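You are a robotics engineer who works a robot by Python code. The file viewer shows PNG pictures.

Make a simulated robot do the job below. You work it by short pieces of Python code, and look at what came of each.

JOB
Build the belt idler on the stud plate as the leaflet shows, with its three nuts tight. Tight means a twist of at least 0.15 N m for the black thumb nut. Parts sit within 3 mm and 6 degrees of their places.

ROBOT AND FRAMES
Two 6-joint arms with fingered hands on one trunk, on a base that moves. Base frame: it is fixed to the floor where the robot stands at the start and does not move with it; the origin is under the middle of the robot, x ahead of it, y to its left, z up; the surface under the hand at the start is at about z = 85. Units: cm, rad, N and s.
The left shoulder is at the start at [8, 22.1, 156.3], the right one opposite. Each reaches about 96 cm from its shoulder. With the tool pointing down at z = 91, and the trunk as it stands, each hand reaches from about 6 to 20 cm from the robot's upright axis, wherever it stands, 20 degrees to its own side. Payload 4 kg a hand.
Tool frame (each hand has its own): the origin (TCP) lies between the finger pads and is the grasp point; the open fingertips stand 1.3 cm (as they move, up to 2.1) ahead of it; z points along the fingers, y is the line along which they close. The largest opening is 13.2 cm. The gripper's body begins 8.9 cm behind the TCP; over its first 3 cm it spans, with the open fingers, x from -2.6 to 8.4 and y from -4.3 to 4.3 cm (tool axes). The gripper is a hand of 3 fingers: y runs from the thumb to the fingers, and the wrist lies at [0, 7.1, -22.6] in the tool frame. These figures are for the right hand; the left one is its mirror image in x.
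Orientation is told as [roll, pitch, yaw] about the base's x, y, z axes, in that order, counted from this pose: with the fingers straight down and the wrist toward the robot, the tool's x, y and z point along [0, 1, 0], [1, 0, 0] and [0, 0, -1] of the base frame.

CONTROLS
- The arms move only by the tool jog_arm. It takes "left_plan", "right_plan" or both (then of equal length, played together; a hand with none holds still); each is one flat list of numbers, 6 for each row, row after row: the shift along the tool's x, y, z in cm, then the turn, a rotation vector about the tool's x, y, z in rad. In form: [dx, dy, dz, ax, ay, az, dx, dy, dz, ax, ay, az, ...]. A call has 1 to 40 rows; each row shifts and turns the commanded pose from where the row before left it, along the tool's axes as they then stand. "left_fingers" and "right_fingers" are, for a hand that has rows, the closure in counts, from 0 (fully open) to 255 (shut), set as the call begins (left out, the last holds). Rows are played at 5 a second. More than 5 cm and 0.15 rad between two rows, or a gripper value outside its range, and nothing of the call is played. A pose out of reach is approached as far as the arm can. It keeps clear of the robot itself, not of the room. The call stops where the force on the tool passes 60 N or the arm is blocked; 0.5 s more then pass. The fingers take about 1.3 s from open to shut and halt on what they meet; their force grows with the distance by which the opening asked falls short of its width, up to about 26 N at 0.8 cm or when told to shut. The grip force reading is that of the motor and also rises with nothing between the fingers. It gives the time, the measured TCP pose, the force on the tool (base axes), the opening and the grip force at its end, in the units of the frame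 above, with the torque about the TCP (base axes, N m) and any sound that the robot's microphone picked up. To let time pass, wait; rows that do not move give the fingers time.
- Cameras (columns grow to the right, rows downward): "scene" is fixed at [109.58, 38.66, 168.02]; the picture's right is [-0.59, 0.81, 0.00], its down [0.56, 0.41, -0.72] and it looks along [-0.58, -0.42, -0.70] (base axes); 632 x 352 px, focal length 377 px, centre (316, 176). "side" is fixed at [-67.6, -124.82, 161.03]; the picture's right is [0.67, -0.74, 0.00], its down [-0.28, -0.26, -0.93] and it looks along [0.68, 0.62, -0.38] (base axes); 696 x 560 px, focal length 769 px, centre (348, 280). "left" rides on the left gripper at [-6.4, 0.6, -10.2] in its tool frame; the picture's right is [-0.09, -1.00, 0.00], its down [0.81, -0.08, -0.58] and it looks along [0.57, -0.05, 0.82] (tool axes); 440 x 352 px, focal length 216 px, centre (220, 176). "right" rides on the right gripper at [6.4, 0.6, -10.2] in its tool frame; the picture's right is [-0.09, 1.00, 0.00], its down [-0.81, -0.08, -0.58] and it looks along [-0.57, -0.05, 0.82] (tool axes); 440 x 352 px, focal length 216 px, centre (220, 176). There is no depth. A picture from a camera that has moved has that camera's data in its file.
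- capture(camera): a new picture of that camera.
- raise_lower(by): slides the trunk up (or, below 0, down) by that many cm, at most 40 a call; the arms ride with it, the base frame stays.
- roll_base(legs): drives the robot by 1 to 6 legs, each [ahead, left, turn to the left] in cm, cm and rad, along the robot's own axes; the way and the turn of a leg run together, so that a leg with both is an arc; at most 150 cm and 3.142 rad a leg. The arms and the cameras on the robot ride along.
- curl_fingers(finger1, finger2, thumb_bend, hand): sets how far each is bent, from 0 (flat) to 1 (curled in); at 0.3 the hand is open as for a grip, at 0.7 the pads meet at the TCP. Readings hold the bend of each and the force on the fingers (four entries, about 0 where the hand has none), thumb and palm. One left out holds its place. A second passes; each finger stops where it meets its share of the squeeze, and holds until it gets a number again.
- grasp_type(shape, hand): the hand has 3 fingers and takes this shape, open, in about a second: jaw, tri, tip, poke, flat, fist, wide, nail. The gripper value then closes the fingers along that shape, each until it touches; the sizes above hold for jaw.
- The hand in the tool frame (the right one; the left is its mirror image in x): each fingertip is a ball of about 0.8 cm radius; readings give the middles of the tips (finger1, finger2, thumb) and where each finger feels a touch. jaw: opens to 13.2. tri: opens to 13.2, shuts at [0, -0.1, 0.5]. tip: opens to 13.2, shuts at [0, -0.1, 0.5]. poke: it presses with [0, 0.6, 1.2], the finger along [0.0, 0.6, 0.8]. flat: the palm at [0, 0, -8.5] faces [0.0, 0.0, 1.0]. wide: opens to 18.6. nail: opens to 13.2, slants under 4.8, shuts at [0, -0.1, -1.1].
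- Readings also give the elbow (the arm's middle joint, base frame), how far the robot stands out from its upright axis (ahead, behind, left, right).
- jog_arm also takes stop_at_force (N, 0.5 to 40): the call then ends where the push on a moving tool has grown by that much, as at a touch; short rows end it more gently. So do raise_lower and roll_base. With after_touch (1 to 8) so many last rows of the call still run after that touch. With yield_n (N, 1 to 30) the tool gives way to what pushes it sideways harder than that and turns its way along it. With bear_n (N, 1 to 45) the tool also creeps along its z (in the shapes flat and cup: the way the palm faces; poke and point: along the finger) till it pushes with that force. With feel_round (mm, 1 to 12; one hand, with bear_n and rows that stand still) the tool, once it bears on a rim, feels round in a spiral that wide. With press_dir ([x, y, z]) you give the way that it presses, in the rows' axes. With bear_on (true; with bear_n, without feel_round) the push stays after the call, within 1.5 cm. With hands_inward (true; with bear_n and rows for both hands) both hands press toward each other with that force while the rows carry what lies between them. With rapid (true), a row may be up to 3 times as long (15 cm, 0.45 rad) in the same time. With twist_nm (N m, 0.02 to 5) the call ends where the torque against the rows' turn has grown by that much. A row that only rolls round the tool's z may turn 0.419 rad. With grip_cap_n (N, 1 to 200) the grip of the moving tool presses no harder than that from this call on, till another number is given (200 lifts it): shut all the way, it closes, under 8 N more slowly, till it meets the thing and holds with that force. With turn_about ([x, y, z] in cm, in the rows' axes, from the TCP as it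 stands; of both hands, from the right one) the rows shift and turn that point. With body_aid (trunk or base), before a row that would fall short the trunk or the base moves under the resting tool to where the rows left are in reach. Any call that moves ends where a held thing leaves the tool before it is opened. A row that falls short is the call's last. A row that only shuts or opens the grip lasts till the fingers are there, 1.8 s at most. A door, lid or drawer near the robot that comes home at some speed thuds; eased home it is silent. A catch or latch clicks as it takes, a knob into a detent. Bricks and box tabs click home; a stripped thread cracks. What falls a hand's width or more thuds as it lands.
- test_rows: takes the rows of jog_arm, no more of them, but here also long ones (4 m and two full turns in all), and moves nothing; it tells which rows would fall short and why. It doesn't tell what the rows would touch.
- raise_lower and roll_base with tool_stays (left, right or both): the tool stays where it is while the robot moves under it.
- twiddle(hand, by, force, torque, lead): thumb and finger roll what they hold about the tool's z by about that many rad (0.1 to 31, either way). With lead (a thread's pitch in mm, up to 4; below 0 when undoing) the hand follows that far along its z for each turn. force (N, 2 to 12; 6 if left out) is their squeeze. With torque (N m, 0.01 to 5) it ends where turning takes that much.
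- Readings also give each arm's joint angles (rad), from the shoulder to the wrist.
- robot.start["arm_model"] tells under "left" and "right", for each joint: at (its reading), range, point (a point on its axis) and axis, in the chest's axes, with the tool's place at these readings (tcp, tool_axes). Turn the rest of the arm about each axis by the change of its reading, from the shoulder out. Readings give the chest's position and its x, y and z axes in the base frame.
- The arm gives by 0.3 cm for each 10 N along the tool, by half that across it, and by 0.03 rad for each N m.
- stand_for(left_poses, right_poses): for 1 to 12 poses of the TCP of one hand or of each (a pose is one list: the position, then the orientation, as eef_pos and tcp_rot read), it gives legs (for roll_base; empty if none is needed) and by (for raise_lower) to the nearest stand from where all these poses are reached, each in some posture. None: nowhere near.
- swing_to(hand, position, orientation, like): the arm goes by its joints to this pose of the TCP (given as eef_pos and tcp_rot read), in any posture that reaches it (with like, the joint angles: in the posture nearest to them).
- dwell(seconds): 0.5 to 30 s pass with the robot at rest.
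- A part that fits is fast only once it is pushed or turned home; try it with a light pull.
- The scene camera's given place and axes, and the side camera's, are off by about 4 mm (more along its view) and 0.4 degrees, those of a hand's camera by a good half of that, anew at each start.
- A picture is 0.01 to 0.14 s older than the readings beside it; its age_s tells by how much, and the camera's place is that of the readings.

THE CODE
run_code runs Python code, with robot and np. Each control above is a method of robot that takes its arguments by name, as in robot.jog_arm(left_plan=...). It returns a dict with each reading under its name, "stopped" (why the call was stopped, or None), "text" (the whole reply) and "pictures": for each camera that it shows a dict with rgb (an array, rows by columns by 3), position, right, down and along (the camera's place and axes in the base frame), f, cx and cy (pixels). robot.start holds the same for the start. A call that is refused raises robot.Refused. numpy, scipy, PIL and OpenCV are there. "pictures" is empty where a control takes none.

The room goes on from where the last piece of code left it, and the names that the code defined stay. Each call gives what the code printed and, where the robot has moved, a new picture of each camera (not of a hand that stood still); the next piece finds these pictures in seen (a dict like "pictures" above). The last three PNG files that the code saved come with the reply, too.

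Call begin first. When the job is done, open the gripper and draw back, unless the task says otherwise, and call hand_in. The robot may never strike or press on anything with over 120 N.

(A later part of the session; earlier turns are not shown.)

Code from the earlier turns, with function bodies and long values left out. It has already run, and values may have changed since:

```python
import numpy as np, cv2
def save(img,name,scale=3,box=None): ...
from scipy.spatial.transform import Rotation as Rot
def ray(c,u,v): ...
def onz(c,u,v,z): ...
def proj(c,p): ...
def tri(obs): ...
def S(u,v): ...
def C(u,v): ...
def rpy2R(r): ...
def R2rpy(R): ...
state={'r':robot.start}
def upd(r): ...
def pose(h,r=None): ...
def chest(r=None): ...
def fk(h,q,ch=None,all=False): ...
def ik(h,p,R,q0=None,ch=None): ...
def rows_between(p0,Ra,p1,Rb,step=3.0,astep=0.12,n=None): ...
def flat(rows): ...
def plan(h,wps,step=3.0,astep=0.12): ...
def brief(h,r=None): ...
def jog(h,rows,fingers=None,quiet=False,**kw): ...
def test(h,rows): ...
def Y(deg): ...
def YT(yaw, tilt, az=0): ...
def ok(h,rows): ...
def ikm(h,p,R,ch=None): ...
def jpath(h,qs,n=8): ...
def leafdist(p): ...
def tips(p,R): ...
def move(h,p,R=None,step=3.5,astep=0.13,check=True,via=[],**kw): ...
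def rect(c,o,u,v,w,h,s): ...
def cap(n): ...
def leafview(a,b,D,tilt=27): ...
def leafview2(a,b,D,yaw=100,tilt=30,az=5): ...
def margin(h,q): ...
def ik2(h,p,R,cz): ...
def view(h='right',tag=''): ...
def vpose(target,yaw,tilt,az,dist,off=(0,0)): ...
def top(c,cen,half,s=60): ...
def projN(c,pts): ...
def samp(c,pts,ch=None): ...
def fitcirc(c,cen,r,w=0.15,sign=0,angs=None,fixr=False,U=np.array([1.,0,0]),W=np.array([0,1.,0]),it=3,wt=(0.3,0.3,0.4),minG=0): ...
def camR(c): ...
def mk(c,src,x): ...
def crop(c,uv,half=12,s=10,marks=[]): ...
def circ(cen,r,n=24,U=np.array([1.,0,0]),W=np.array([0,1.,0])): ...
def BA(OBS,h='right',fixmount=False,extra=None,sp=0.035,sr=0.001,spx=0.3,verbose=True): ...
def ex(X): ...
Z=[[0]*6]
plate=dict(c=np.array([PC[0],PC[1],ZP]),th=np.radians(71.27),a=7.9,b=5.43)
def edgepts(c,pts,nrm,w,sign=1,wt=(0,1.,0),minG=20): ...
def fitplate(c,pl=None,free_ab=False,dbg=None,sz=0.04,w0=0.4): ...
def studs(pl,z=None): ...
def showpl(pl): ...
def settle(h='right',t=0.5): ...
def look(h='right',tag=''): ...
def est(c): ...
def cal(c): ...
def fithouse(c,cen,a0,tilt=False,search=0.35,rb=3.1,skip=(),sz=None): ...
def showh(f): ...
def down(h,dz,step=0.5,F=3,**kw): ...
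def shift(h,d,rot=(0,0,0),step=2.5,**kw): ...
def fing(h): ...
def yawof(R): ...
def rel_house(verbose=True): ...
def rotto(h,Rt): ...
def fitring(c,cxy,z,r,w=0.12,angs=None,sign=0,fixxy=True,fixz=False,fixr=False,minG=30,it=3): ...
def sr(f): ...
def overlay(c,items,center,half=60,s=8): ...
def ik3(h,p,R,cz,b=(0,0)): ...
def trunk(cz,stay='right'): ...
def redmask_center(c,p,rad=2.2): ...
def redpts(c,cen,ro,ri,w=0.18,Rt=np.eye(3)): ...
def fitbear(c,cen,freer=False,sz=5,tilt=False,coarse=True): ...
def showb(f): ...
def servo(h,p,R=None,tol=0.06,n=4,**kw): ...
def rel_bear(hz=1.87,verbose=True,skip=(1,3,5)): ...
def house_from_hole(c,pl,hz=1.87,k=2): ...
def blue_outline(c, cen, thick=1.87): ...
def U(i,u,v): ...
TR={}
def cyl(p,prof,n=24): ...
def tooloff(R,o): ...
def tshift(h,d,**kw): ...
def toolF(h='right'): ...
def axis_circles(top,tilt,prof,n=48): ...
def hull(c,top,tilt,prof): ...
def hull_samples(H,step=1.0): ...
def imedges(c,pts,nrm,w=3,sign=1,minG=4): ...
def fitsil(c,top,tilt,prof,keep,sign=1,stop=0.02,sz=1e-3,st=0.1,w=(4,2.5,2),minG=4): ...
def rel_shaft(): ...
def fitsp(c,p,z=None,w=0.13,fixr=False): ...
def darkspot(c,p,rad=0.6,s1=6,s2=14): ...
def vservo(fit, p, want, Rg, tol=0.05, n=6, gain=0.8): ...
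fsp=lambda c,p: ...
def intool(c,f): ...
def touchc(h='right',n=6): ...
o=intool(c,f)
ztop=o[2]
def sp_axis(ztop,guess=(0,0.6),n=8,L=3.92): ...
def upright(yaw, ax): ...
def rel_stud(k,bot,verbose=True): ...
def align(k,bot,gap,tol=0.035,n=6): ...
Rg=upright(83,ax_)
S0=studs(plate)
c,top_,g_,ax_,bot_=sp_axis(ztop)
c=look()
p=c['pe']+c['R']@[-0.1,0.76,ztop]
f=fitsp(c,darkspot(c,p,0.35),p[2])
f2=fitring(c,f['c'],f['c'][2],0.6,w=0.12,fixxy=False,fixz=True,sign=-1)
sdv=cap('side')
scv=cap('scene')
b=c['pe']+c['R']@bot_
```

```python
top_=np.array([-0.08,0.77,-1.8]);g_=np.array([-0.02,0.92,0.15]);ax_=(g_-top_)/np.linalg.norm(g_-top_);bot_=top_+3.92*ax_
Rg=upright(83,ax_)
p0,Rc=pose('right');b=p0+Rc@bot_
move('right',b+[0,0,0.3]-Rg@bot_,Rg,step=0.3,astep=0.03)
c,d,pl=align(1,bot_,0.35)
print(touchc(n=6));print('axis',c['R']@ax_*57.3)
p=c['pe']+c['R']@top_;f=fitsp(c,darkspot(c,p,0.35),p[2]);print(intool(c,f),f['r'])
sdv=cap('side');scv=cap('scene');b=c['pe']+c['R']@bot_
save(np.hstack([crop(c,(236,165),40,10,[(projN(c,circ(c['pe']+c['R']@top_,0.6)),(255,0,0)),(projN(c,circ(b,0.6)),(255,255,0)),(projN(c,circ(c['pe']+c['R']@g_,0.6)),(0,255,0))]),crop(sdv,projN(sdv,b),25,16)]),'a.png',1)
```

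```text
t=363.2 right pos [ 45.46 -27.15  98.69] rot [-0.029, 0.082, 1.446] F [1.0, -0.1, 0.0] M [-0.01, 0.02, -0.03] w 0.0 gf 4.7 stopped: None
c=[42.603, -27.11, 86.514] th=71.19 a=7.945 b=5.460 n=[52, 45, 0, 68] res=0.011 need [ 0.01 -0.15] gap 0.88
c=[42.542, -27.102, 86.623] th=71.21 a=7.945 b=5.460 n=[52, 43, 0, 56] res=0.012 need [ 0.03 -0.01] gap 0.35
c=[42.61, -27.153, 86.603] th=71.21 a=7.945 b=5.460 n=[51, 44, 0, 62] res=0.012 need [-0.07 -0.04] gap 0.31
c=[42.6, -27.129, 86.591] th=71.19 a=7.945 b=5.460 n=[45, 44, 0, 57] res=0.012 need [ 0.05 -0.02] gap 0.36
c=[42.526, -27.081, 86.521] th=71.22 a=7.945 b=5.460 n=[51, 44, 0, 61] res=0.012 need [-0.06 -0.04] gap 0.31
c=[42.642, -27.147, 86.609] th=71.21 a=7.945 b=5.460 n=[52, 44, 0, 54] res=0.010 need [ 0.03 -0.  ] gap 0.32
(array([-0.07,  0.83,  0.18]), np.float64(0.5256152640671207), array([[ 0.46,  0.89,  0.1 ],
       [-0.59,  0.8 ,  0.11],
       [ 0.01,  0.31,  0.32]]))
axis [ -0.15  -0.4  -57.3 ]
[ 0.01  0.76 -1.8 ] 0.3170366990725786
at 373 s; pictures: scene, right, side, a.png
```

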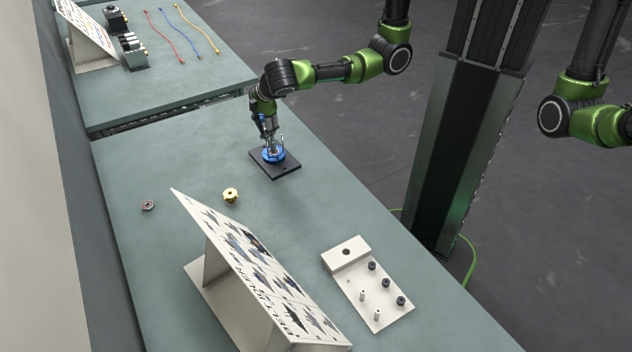

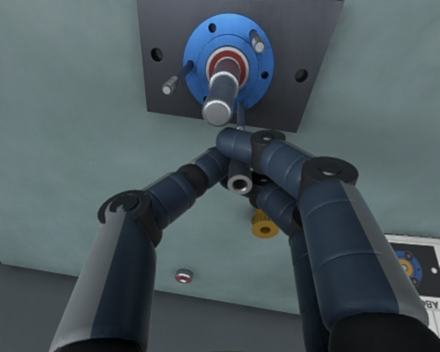

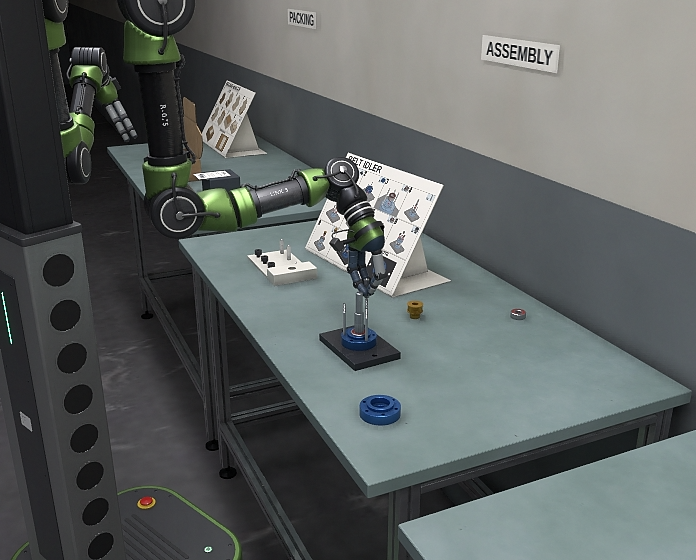

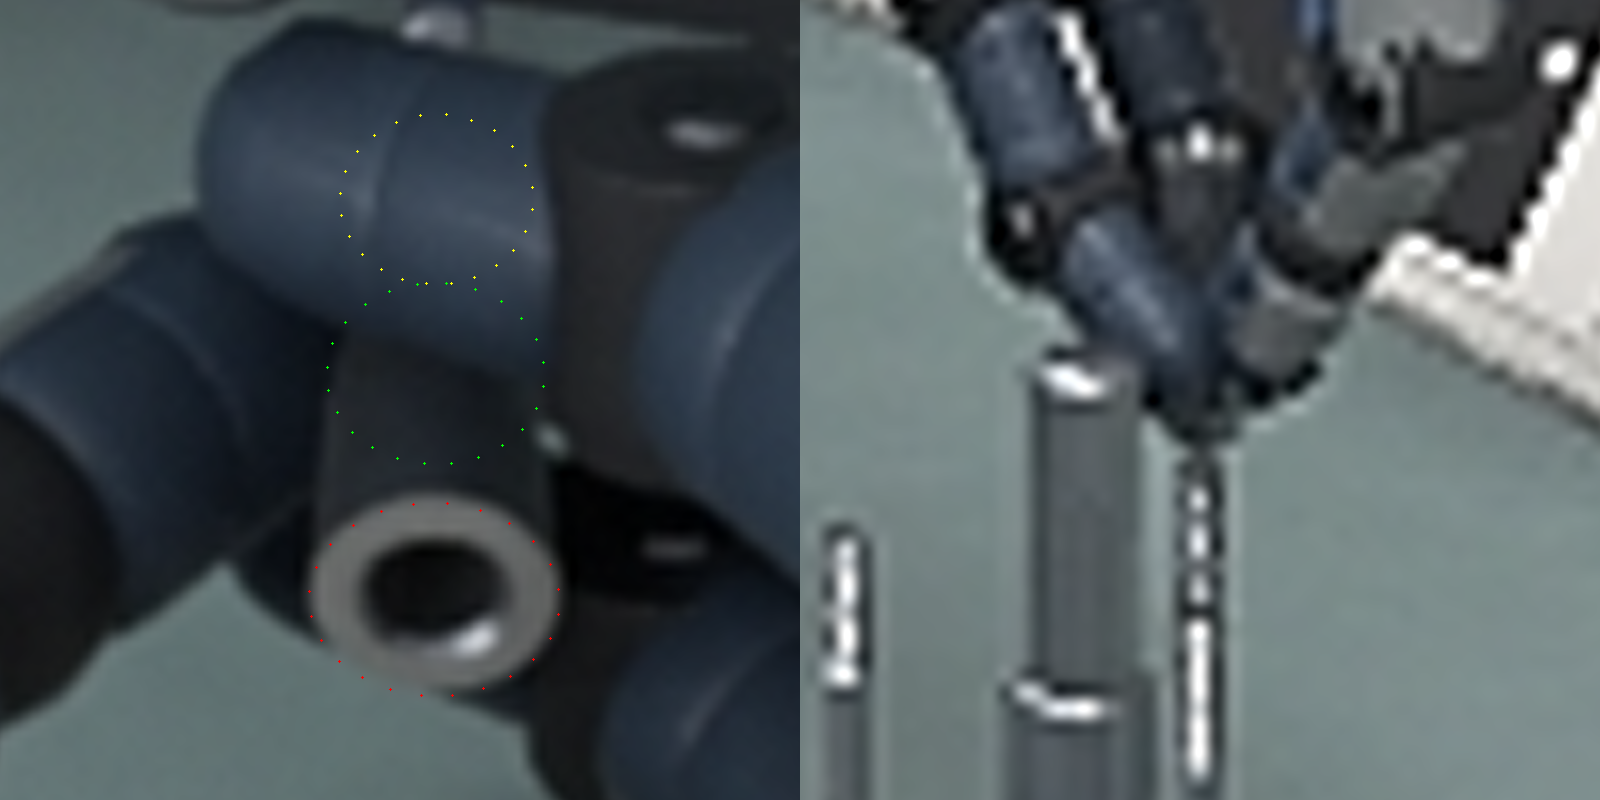

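```python
def ring_in_hand(c,top):
    p=c['pe']+c['R']@top;f=fitsp(c,darkspot(c,p,0.35),p[2]);return intool(c,f)
r=down('right',0.6,0.05,2);c,d,pl=rel_stud(1,bot_);print(ring_in_hand(c,top_));toolF();fing('right')
if not r['stopped']:
    r=down('right',0.9,0.08,2);c,d,pl=rel_stud(1,bot_);print(ring_in_hand(c,top_));toolF();fing('right')
sdv=cap('side');b=c['pe']+c['R']@bot_
save(np.hstack([crop(c,(236,165),40,10,[(projN(c,circ(c['pe']+c['R']@top_,0.6)),(255,0,0))]),crop(sdv,projN(sdv,b),25,16)]),'a.png',1)
```

```text
t=375.4 right pos [ 45.45 -27.4   97.58] rot [-0.029, 0.084, 1.446] F [1.1, -0.7, 0.3] M [0.01, 0.02, 0.03] w 0.0 gf 5.1 stopped: None
c=[42.665, -27.137, 86.567] th=71.17 a=7.945 b=5.460 n=[52, 43, 0, 36] res=0.010 need [ 0.08 -0.02] gap -0.34
[ 0.01  0.76 -1.8 ]
  F tool [ 0.4 -0.4 -0.2] M tool [0.02 0.01 0.04]
  tips [[1.18, 0.47, 0.39], [-1.16, 0.43, 0.42], [0.01, -0.25, 0.28]] ff [1.3, 1.5, 0.0, 0.1, 1.5, 0.0] touch [[0.52, 0.89, 0.08], [-0.63, 0.84, 0.12], [-0.09, 0.31, 0.3]]
t=378.7 right pos [ 45.24 -27.41  96.92] rot [-0.029, 0.082, 1.446] F [-0.1, 0.0, 0.3] M [-0.02, -0.03, -0.03] w 0.0 gf 4.8 stopped: None
c=[42.471, -27.167, 86.571] th=71.13 a=7.945 b=5.460 n=[52, 44, 0, 35] res=0.009 need [ 0.06 -0.04] gap -1.12
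[ 0.01  0.75 -1.8 ]
  F tool [ 0.4  0.4 -0.4] M tool [ 0.    0.01 -0.  ]
  tips [[1.18, 0.47, 0.39], [-1.16, 0.43, 0.42], [0.01, -0.25, 0.28]] ff [1.4, 1.5, 0.0, 0.0, 1.5, 0.0] touch [[0.55, 0.86, 0.1], [-0.63, 0.88, 0.02], [-0.06, 0.34, 0.32]]
at 379 s; pictures: scene, right, side, a.png
```

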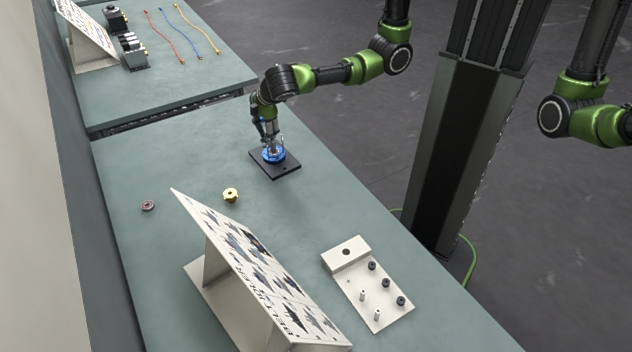

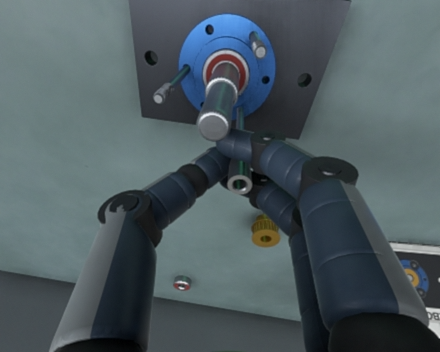

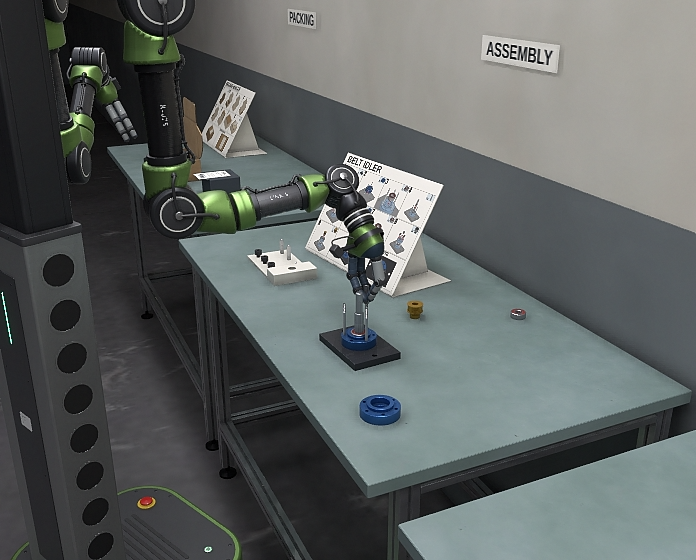

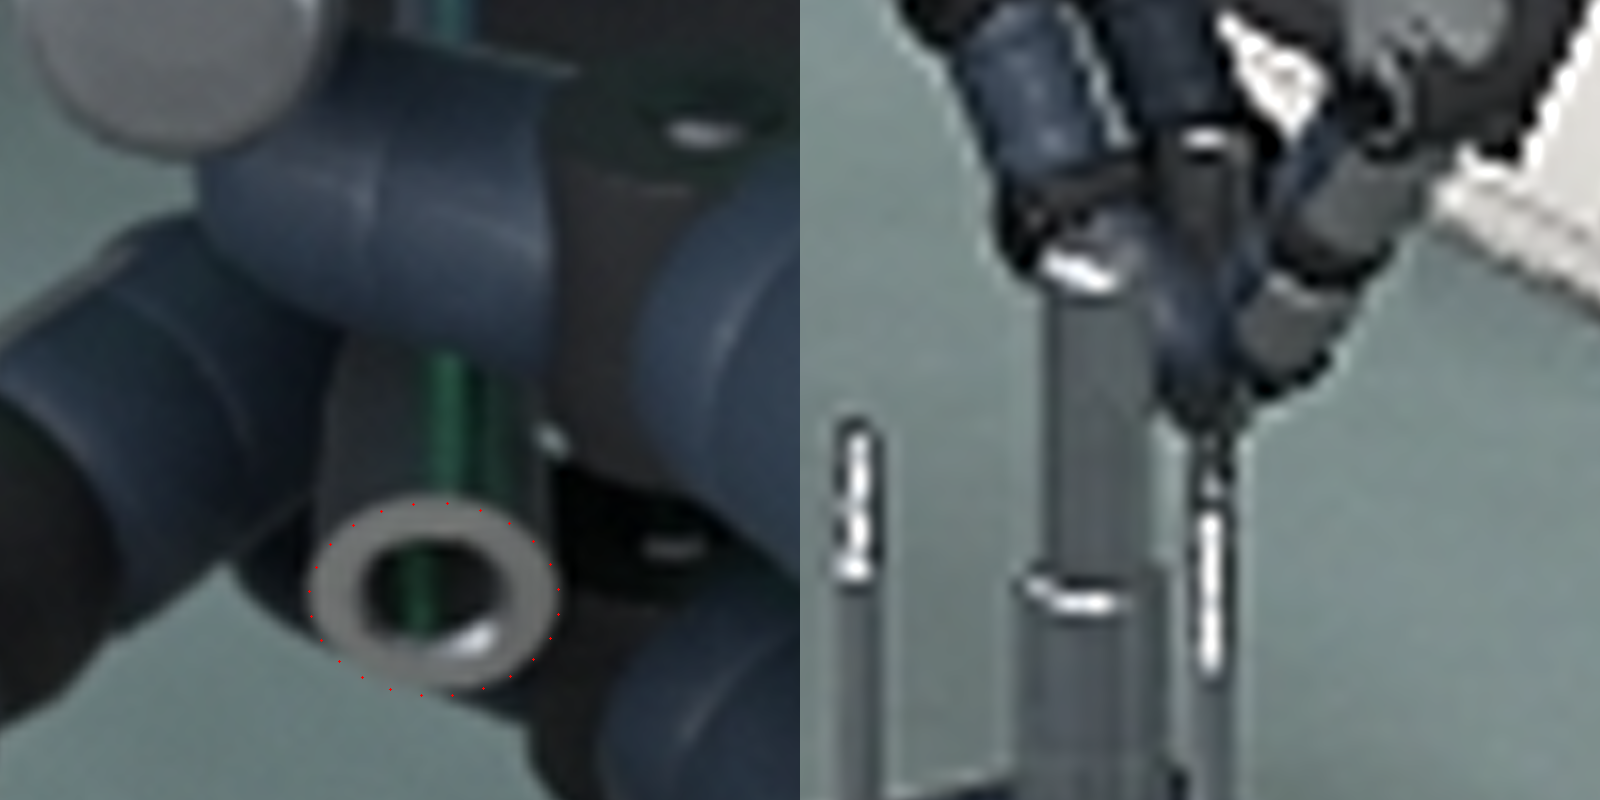

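```python
def slide_down(k,bot,target,step=2.0,F=3):
    for i in range(8):
        c,d,pl=rel_stud(k,bot);rem=-d[2]-target
        if rem<0.25: break
        dz=min(step,rem-0.1)
        r=shift('right',[0.4*np.clip(d[0],-.1,.1),0.4*np.clip(d[1],-.1,.1),-dz],step=0.25,stop_at_force=F)
        if r['stopped']: c,d,pl=rel_stud(k,bot);break
    return c,d,pl
c,d,pl=slide_down(1,bot_,-7.32);print(ring_in_hand(c,top_));fing('right');toolF()
save(c,'a.png',3)
```

```text
c=[42.464, -27.168, 86.584] th=71.14 a=7.945 b=5.460 n=[52, 43, 0, 32] res=0.009 need [ 0.06 -0.04] gap -1.12
t=382.0 right pos [ 45.57 -27.39  94.86] rot [-0.029, 0.084, 1.446] F [-0.7, -0.3, 0.7] M [-0.01, 0.01, -0.03] w 0.0 gf 3.3 stopped: None
c=[42.643, -27.132, 86.587] th=71.06 a=7.945 b=5.460 n=[50, 43, 0, 26] res=0.009 need [-0.05  0.03] gap -3.04
t=384.9 right pos [ 45.44 -27.39  92.86] rot [-0.029, 0.084, 1.446] F [1.2, -0.1, -0.3] M [0.0, -0.05, 0.02] w 0.0 gf 4.2 stopped: None
c=[42.574, -27.137, 86.538] th=71.10 a=7.945 b=5.460 n=[48, 38, 0, 25] res=0.007 need [ 0.   -0.06] gap -5.08
t=387.9 right pos [ 45.43 -27.4   90.83] rot [-0.029, 0.082, 1.446] F [0.2, -0.1, 0.9] M [0.04, 0.01, -0.03] w 0.0 gf 4.0 stopped: None
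c=[42.568, -27.107, 86.516] th=71.08 a=7.945 b=5.460 n=[44, 38, 0, 24] res=0.006 need [-0.01  0.02] gap -7.01
t=389.0 right pos [ 45.46 -27.39  90.8 ] rot [-0.029, 0.084, 1.446] F [-0.4, -1.2, -0.6] M [0.01, 0.0, 0.03] w 0.0 gf 4.7 stopped: None
c=[42.603, -27.091, 86.518] th=71.14 a=7.945 b=5.460 n=[43, 40, 0, 24] res=0.007 need [0.01 0.01] gap -7.15
[-0.12  0.78 -1.8 ]
  tips [[1.28, 0.17, 0.47], [-1.28, 0.22, 0.46], [0.06, -0.29, 0.31]] ff [0.1, 2.5, 0.0, 0.0, 3.8, 0.0] touch [None, [-0.64, 0.81, -0.13], [0.02, 0.42, 0.36]]
  F tool [-1.5 -2.2 -0.2] M tool [ 0.04 -0.03  0.02]
at 390 s; pictures: scene, right, side, a.png
```

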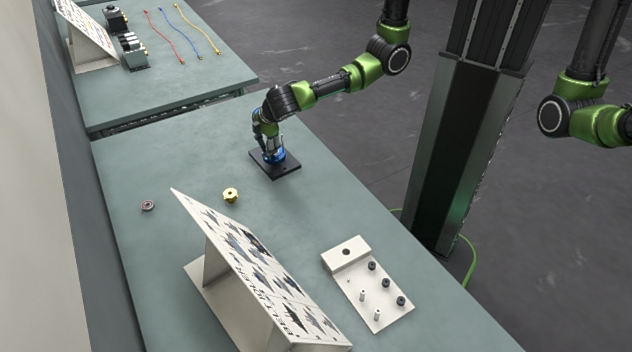

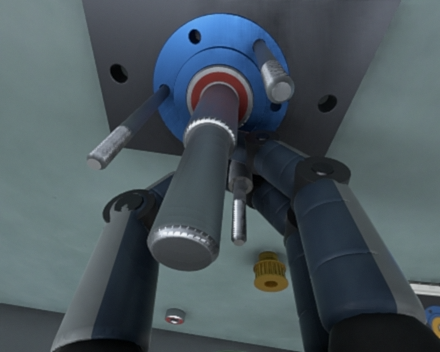

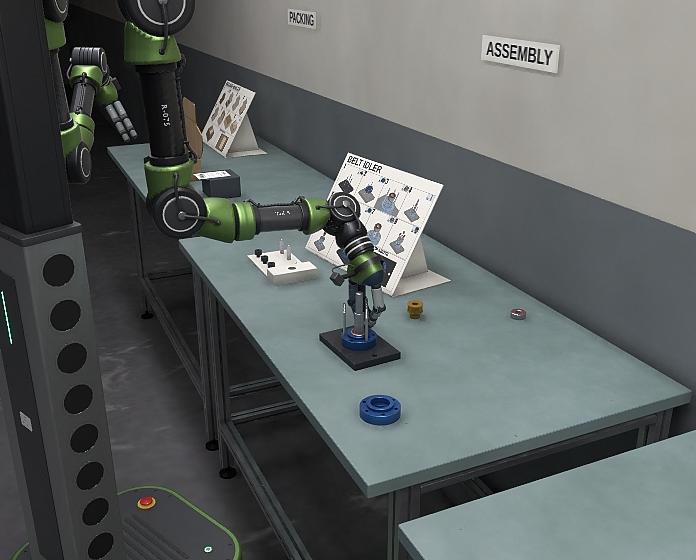

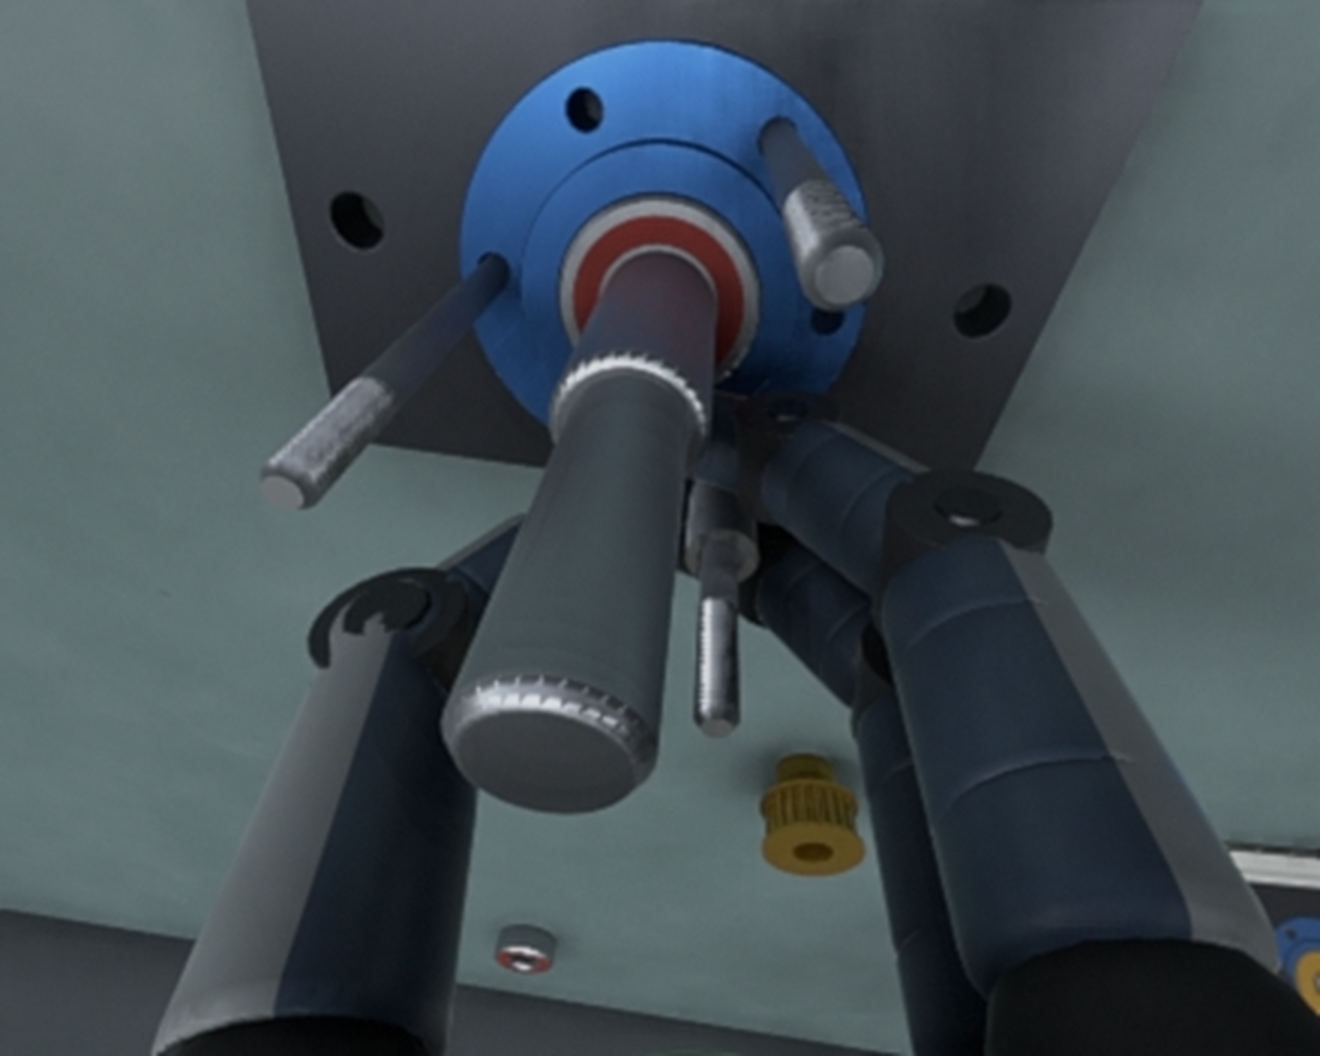

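```python
jog('right',Z*5,fingers=210);fing('right')
shift('right',[0,0,11],step=0.6,stop_at_force=4)
c=look();pl=fitplate(c);print(showpl(pl))
sdv=cap('side');save(np.hstack([crop(sdv,projN(sdv,[42.6,-27.1,92]),40,10),crop(c,projN(c,[44,-27,92]),50,8)]),'a.png',1)
```

```text
t=391.2 right pos [ 45.53 -27.29  90.75] rot [-0.029, 0.082, 1.446] F [-0.5, 0.9, 0.0] M [0.02, 0.02, -0.01] w 2.33 gf 0.0 stopped: None
  tips [[1.17, 2.11, 0.64], [-1.19, 2.01, 0.44], [-0.04, -2.06, 0.32]] ff [0.6, 0.0, 0.0, 0.1, 0.1, 0.1] touch [[1.61, 2.0, 1.44], None, None]
t=396.1 right pos [ 45.46 -27.48 101.61] rot [-0.029, 0.084, 1.446] F [1.1, 0.3, 0.5] M [0.0, 0.0, -0.02] w 2.33 gf 0.1 stopped: None
c=[42.532, -27.147, 86.552] th=71.18 a=7.945 b=5.460 n=[51, 44, 0, 72] res=0.011
at 397 s; pictures: scene, right, side, a.png
```

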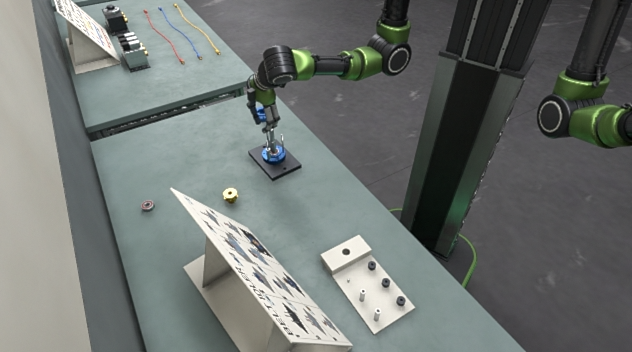

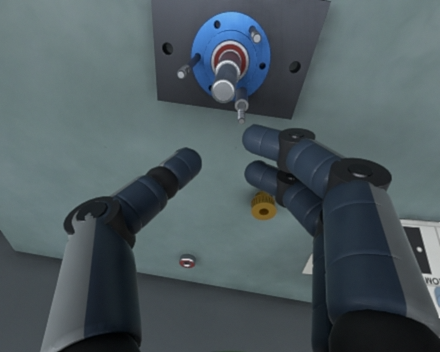

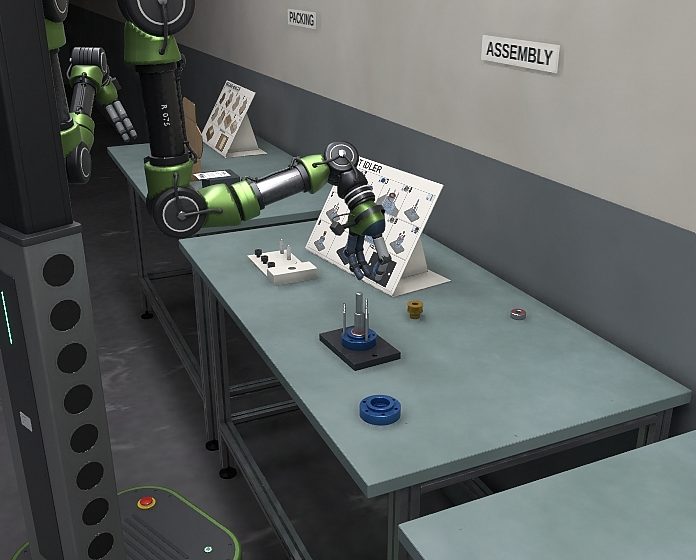

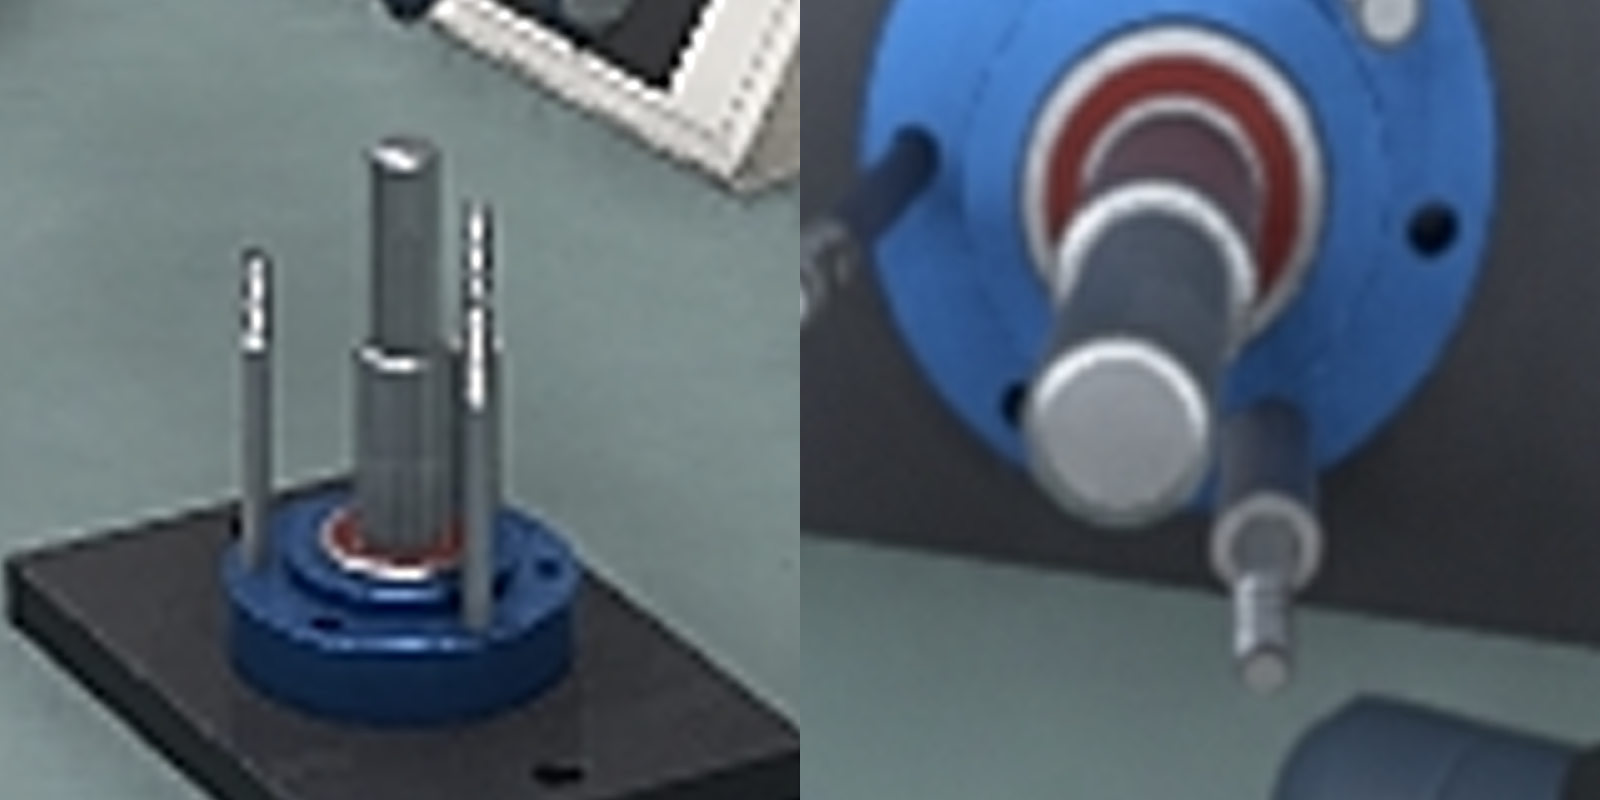

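```python
def goto_tray(p,Rg,cz,fingers):
    move('right',[60,8,101],Y(145),via=[([52,-14,104],Y(105))],quiet=True)
    trunk(cz)
    move('right',np.array(p),Rg,via=[([p[0]-1,p[1]-2,96],Rg)],fingers=fingers)
def pick_spacer(sp,cz,capn=3):
    Rg=Y(157.5)
    goto_tray(np.array([sp[0],sp[1],92])-Rg@[0,0.5,0],Rg,cz,205)
    c,f=vservo(fsp,sp,[0,0.5,2.2],Rg,tol=0.12,n=3)
    c,f=vservo(fsp,f['c'],[0,0.5,-1.55],Rg,tol=0.045)
    jog('right',Z*8,fingers=255,grip_cap_n=capn);fing('right')
    c=look();f=fsp(c,f['c']);o=intool(c,f);g,rr,T=touchc(n=4);print('gripped',o,g,rr)
    return o
o=pick_spacer(TR['sp2'],148)
```

```text
chest [6.8, 17.95, 148.27] elbow [24.33, -0.09, 111.97] stopped None
t=404.4 right pos [68.7  21.68 92.08] rot [-0.003, 0.0, 2.752] F [-0.1, 0.0, -0.4] M [0.02, -0.01, -0.02] w 2.58 gf 0.0 stopped: None
  vs [-0.12  0.22  2.31] r 0.345 62 pe [68.72 21.69 92.09]
  vs [-0.01  0.54  2.31] r 0.344 63 pe [69.14 21.72 92.09]
  vs [-0.    0.54  2.32] r 0.349 63 pe [69.15 21.73 92.1 ]
  vs [ 0.05  0.43 -1.49] r 0.357 64 pe [69.07 21.89 88.29]
  vs [ 0.08  0.51 -1.53] r 0.355 64 pe [69.14 21.81 88.25]
  vs [-0.07  0.56 -1.56] r 0.358 62 pe [69.05 21.7  88.22]
  vs [-0.04  0.42 -1.58] r 0.355 62 pe [68.97 21.8  88.2 ]
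  vs [ 0.02  0.52 -1.67] r 0.352 62 pe [69.06 21.76 88.11]
t=415.1 right pos [68.97 21.8  88.22] rot [-0.006, 0.002, 2.743] F [-0.6, 0.3, 0.7] M [0.04, -0.01, 0.02] w 0.01 gf 3.2 stopped: None
  tips [[1.23, 0.96, 0.56], [-1.16, 0.4, 0.48], [-0.09, -0.58, 0.4]] ff [3.3, 2.5, 0.0, 0.0, 3.7, 0.0] touch [[0.57, 0.69, 0.62], [-0.55, 0.53, 0.56], [0.17, 0.05, 0.57]]
gripped [ 0.14  0.67 -1.64] [0.06 0.64 0.52] 0.5409725677574202
at 418 s; pictures: scene, right, left, side
```

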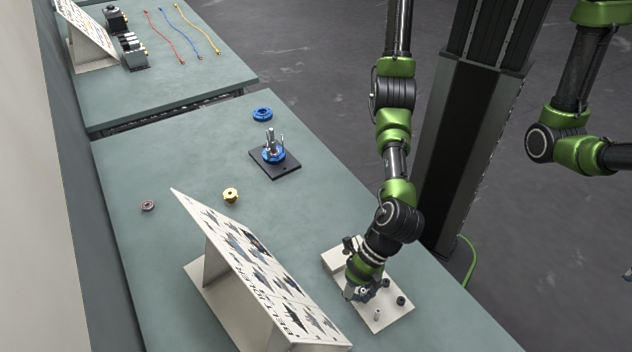

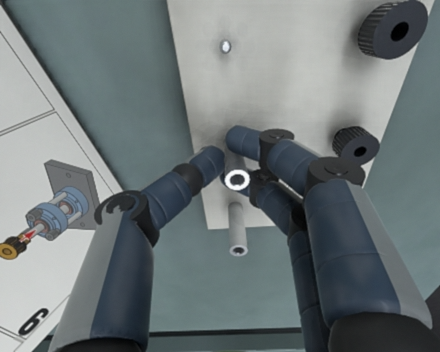

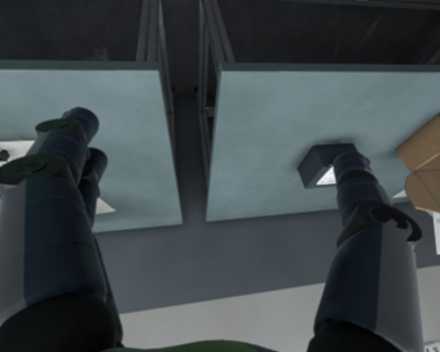

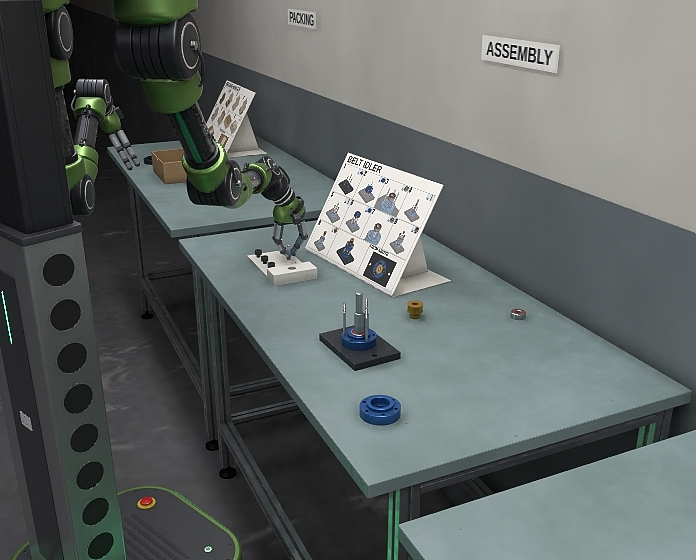

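```python
ztop=o[2]
shift('right',[0,0,0.7],step=0.2,stop_at_force=4);settle(t=4);fing('right')
c,top_,g_,ax_,bot_=sp_axis(ztop,n=4)
if state['r']['right_finger forces'][4]>1.2:
    shift('right',[0,0,3],step=0.4,stop_at_force=4);fing('right')
    c,top_,g_,ax_,bot_=sp_axis(ztop,n=6)
save(crop(c,(236,165),40,10,[(projN(c,circ(c['pe']+c['R']@top_,0.6)),(255,0,0)),(projN(c,circ(c['pe']+c['R']@g_,0.6)),(0,255,0))]),'a.png',1)
```

```text
t=418.8 right pos [69.06 21.76 88.8 ] rot [-0.009, 0.004, 2.743] F [-0.3, -0.2, -0.2] M [-0.01, -0.01, -0.01] w 0.01 gf 3.1 stopped: None
  tips [[1.23, 0.96, 0.56], [-1.16, 0.4, 0.48], [0.05, -0.59, 0.39]] ff [3.3, 2.5, 0.0, 0.0, 3.7, 0.1] touch [[0.66, 0.8, 0.64], [-0.47, 0.45, 0.46], [0.13, 0.09, 0.47]]
top [ 0.17  0.7  -1.64] r 0.356 grip [0.04 0.69 0.54] 0.59 lean deg [-3.4 -0.3] bottom [-0.07  0.68  2.27]
t=427.4 right pos [69.09 21.77 91.81] rot [-0.007, 0.002, 2.745] F [0.2, 0.3, -0.3] M [0.02, -0.01, 0.0] w 0.01 gf 2.9 stopped: None
  tips [[1.23, 0.96, 0.56], [-1.16, 0.4, 0.48], [0.05, -0.59, 0.39]] ff [3.4, 2.5, 0.0, 0.0, 3.6, 0.0] touch [[0.63, 0.73, 0.61], [-0.44, 0.56, 0.52], [0.05, 0.04, 0.47]]
top [ 0.17  0.71 -1.64] r 0.351 grip [0.06 0.65 0.54] 0.574 lean deg [-3.  -1.4] bottom [-0.03  0.61  2.27]
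at 431 s; pictures: scene, right, side, a.png
```

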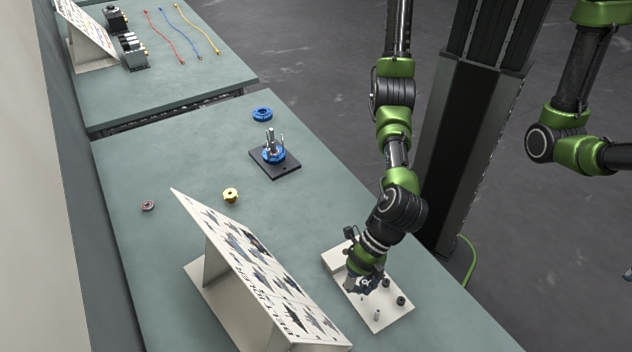

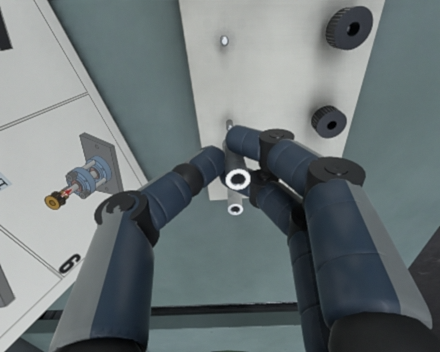

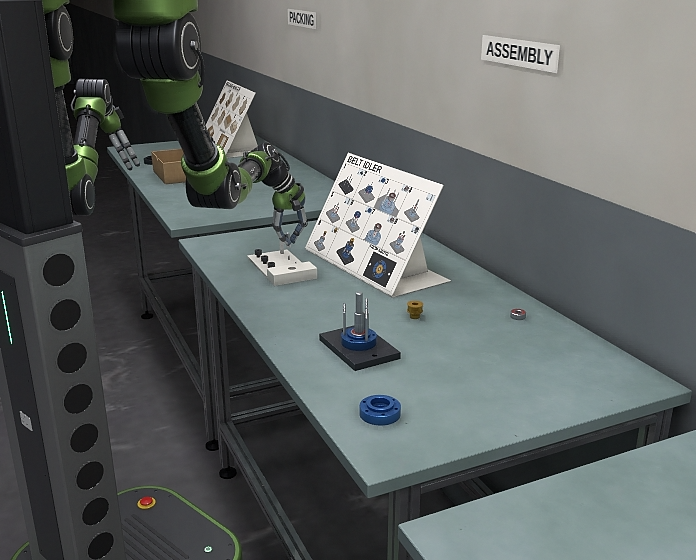

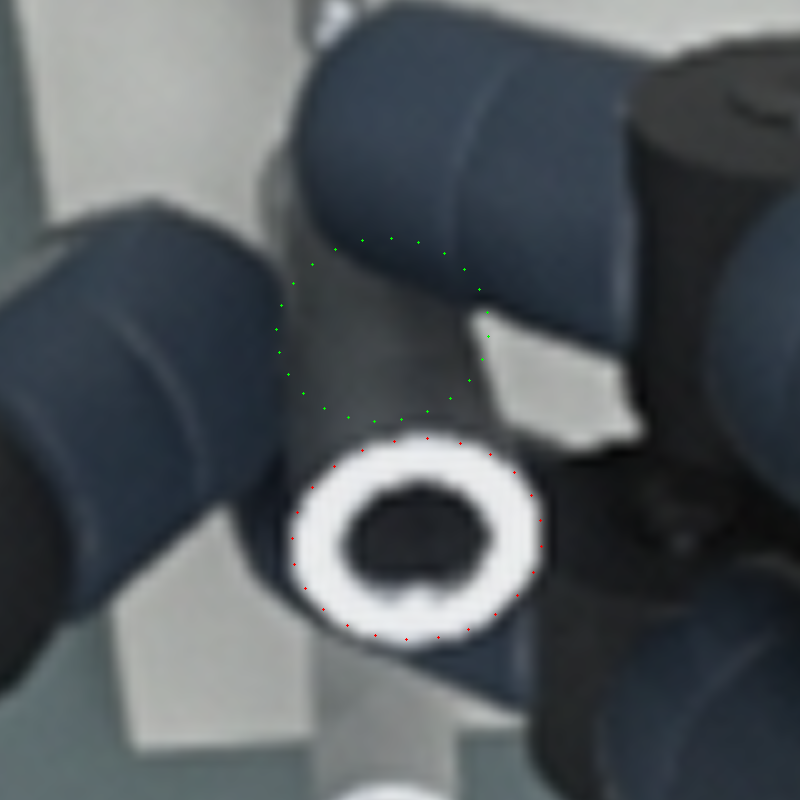

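```python
def sp_overlay(c,top,bot,sc_=10):
    T=c['pe']+c['R']@top;B=c['pe']+c['R']@bot
    tl=Rot.align_vectors([T-B],[[0,0,1]])[0].as_rotvec()[:2]
    Hs=hull_samples(hull(c,T,tl,[(0,0.59),(-3.92,0.59)]),1.5)[0]
    return crop(c,(232,160),40,sc_,[(Hs,(0,255,0))])
im0=sp_overlay(c,top_,bot_)
move('right',[60,8,100],Y(145),via=[([68,20,96],None)],step=2.5)
trunk(157)
Rg=upright(66,ax_)
p=S0[2]+[0,0,3.5]-Rg@bot_
move('right',p,Rg,via=[([50,-12,102.5],Y(100)),(p+[0,0,0.5],Rg)],step=2.5)
c,top_,g_,ax_,bot_=sp_axis(ztop,n=10);print('axis in base',c['R']@ax_*57.3);fing('right')
save(np.hstack([im0,sp_overlay(c,top_,bot_)]),'a.png',1)
```

```text
t=433.2 right pos [60.02  7.95 99.96] rot [0.002, -0.001, 2.535] F [0.2, 0.0, 1.1] M [0.02, 0.01, 0.03] w 0.01 gf 3.3 stopped: None
chest [6.65, 17.97, 156.83] elbow [21.9, -1.15, 119.86] stopped None
t=439.4 right pos [ 40.42 -25.52 101.55] rot [0.052, -0.021, 1.157] F [-0.4, -0.4, -0.2] M [0.01, 0.03, -0.02] w 0.01 gf 3.0 stopped: None
top [ 0.17  0.75 -1.63] r 0.355 grip [0.05 0.66 0.47] 0.563 lean deg [-3.1 -2.5] bottom [-0.05  0.58  2.28]
axis in base [ -0.37  -1.24 -57.29]
  tips [[1.23, 0.96, 0.56], [-1.16, 0.4, 0.48], [0.05, -0.59, 0.39]] ff [3.3, 2.6, 0.0, 0.0, 3.4, 0.1] touch [[0.61, 0.8, 0.46], [-0.46, 0.61, 0.4], [-0.04, 0.05, 0.45]]
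at 445 s; pictures: scene, right, left, side, a.png
```

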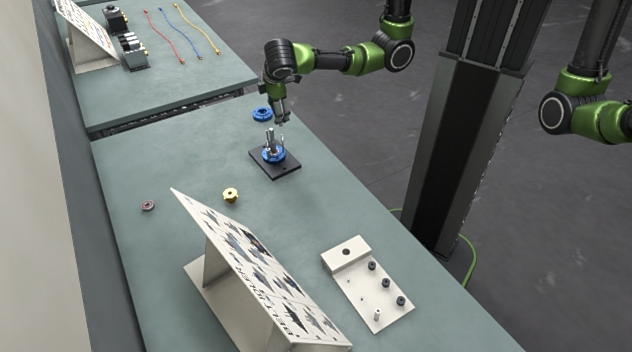

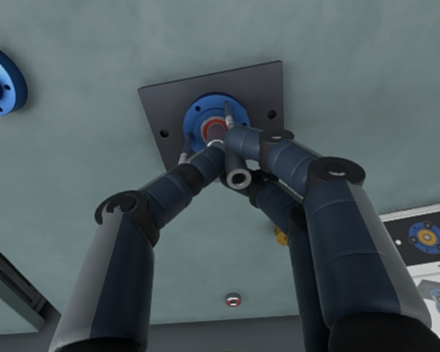

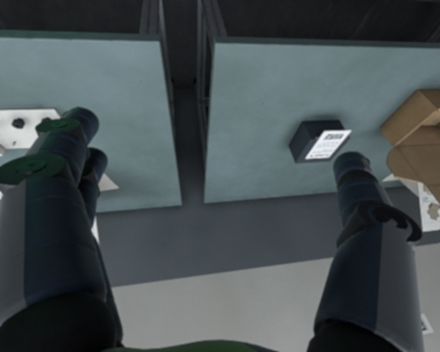

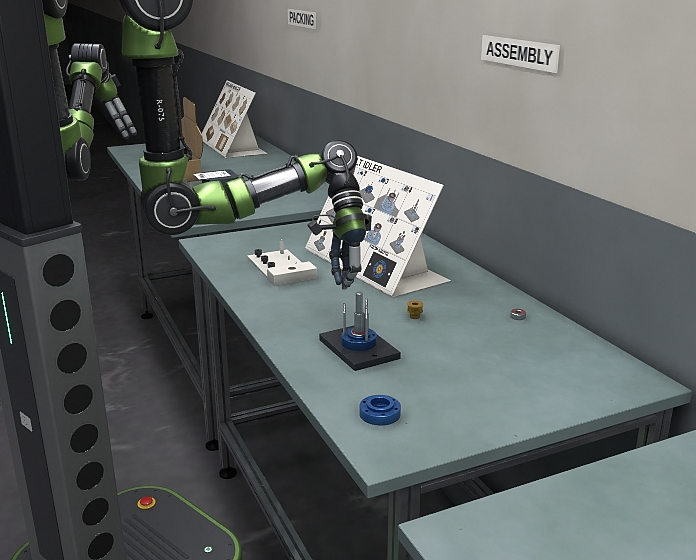

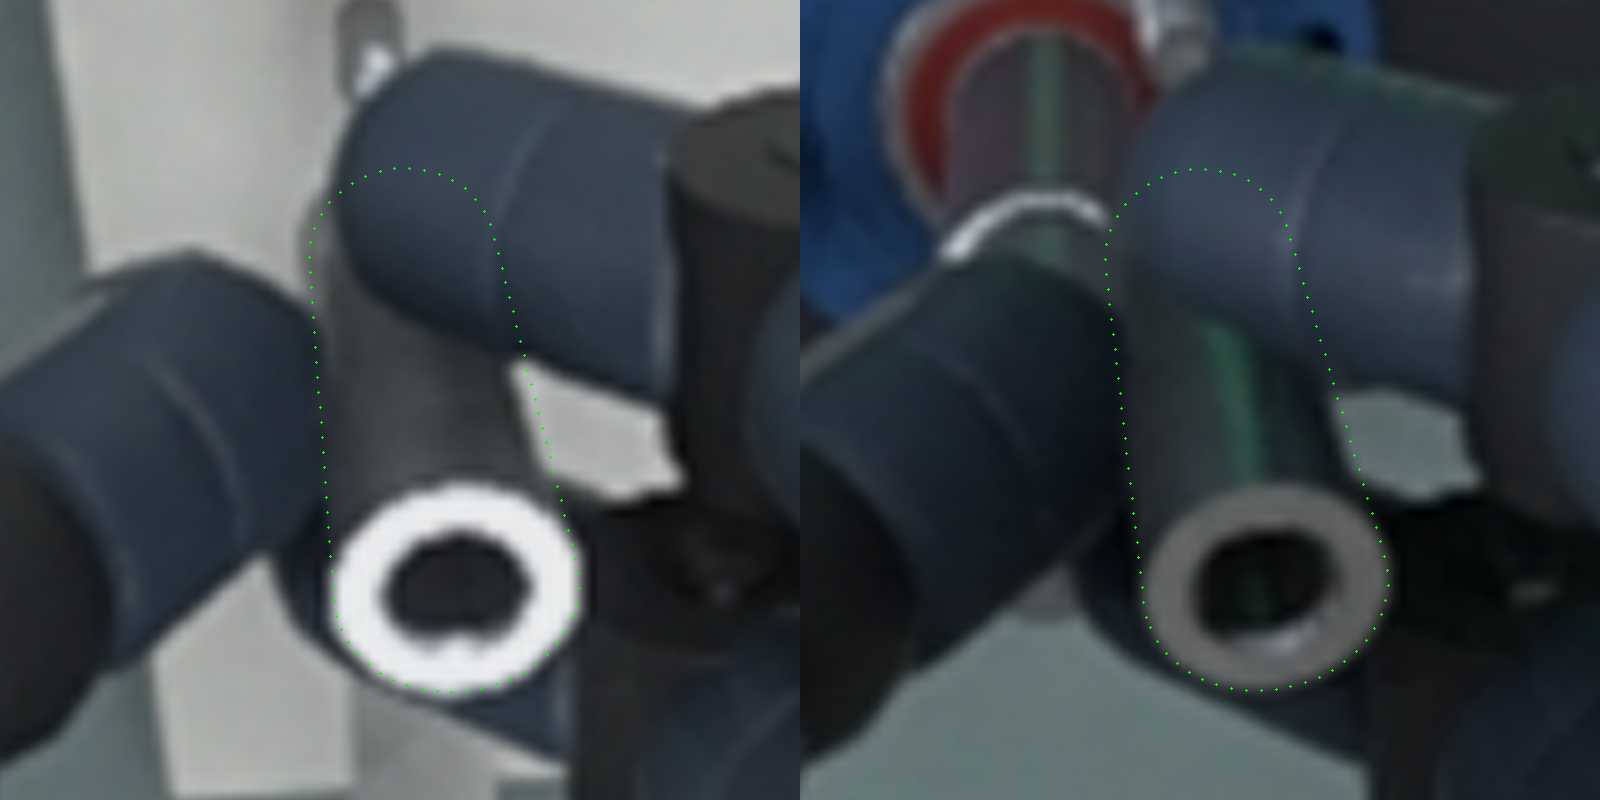

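```python
bot_=np.array([-0.04,0.53,2.28]);ax_=(bot_-top_)/np.linalg.norm(bot_-top_)
Rg=upright(66,ax_);p0,Rc=pose('right');b=p0+Rc@bot_
move('right',b-Rg@bot_,Rg,step=0.3,astep=0.03,quiet=True)
c,d,pl=align(2,bot_,0.35,tol=0.04)
sdv=cap('side');b=c['pe']+c['R']@bot_;im0=crop(sdv,projN(sdv,b),25,16)
r=down('right',0.7,0.05,2);c,d,pl=rel_stud(2,bot_);o=ring_in_hand(c,top_);print(o);toolF();fing('right')
if not r['stopped'] and np.linalg.norm(o-top_)<0.12:
    r=down('right',0.8,0.08,2);c,d,pl=rel_stud(2,bot_);print(ring_in_hand(c,top_));toolF();fing('right')
sdv=cap('side');b=c['pe']+c['R']@bot_
save(np.hstack([im0,crop(sdv,projN(sdv,b),25,16)]),'a.png',1)
```

```text
c=[42.604, -27.068, 86.535] th=71.15 a=7.945 b=5.460 n=[35, 52, 39, 2] res=0.008 need [0.   0.03] gap 3.49
c=[42.631, -27.045, 86.563] th=71.13 a=7.945 b=5.460 n=[31, 44, 32, 2] res=0.006 need [-0.08  0.03] gap 0.43
c=[42.522, -27.055, 86.516] th=71.15 a=7.945 b=5.460 n=[31, 46, 35, 3] res=0.008 need [-0.02 -0.03] gap 0.42
t=453.3 right pos [ 40.36 -25.42  97.71] rot [0.052, -0.058, 1.147] F [0.5, -0.5, -0.6] M [0.06, -0.01, 0.02] w 0.01 gf 3.3 stopped: None
c=[42.623, -27.113, 86.541] th=71.15 a=7.945 b=5.460 n=[31, 44, 71, 2] res=0.007 need [-0.05 -0.09] gap -0.28
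[ 0.16  0.82 -1.62]
  F tool [ 0.  -0.5  0.2] M tool [ 0.01 -0.01 -0.  ]
  tips [[1.23, 0.96, 0.56], [-1.16, 0.4, 0.48], [0.05, -0.59, 0.39]] ff [3.3, 2.5, 0.1, 0.0, 3.5, 0.0] touch [[0.59, 0.85, 0.46], [-0.5, 0.59, 0.46], [0.0, 0.11, 0.46]]
t=456.1 right pos [ 40.24 -25.21  97.02] rot [0.052, -0.058, 1.147] F [-0.4, -1.7, 0.7] M [-0.02, -0.04, 0.0] w 0.01 gf 3.1 stopped: None
c=[42.586, -27.025, 86.571] th=71.14 a=7.945 b=5.460 n=[31, 45, 72, 6] res=0.006 need [-0.   -0.14] gap -1.02
[ 0.28  0.92 -1.61]
  F tool [ 0.4 -1.   0.2] M tool [0.02 0.01 0.  ]
  tips [[1.23, 0.96, 0.56], [-1.1, 0.43, 0.51], [0.05, -0.59, 0.39]] ff [3.1, 2.8, 0.0, 0.1, 4.2, 0.0] touch [[0.59, 0.76, 0.48], [-0.48, 0.59, 0.42], [0.0, 0.04, 0.46]]
at 457 s; pictures: scene, right, side, a.png
```

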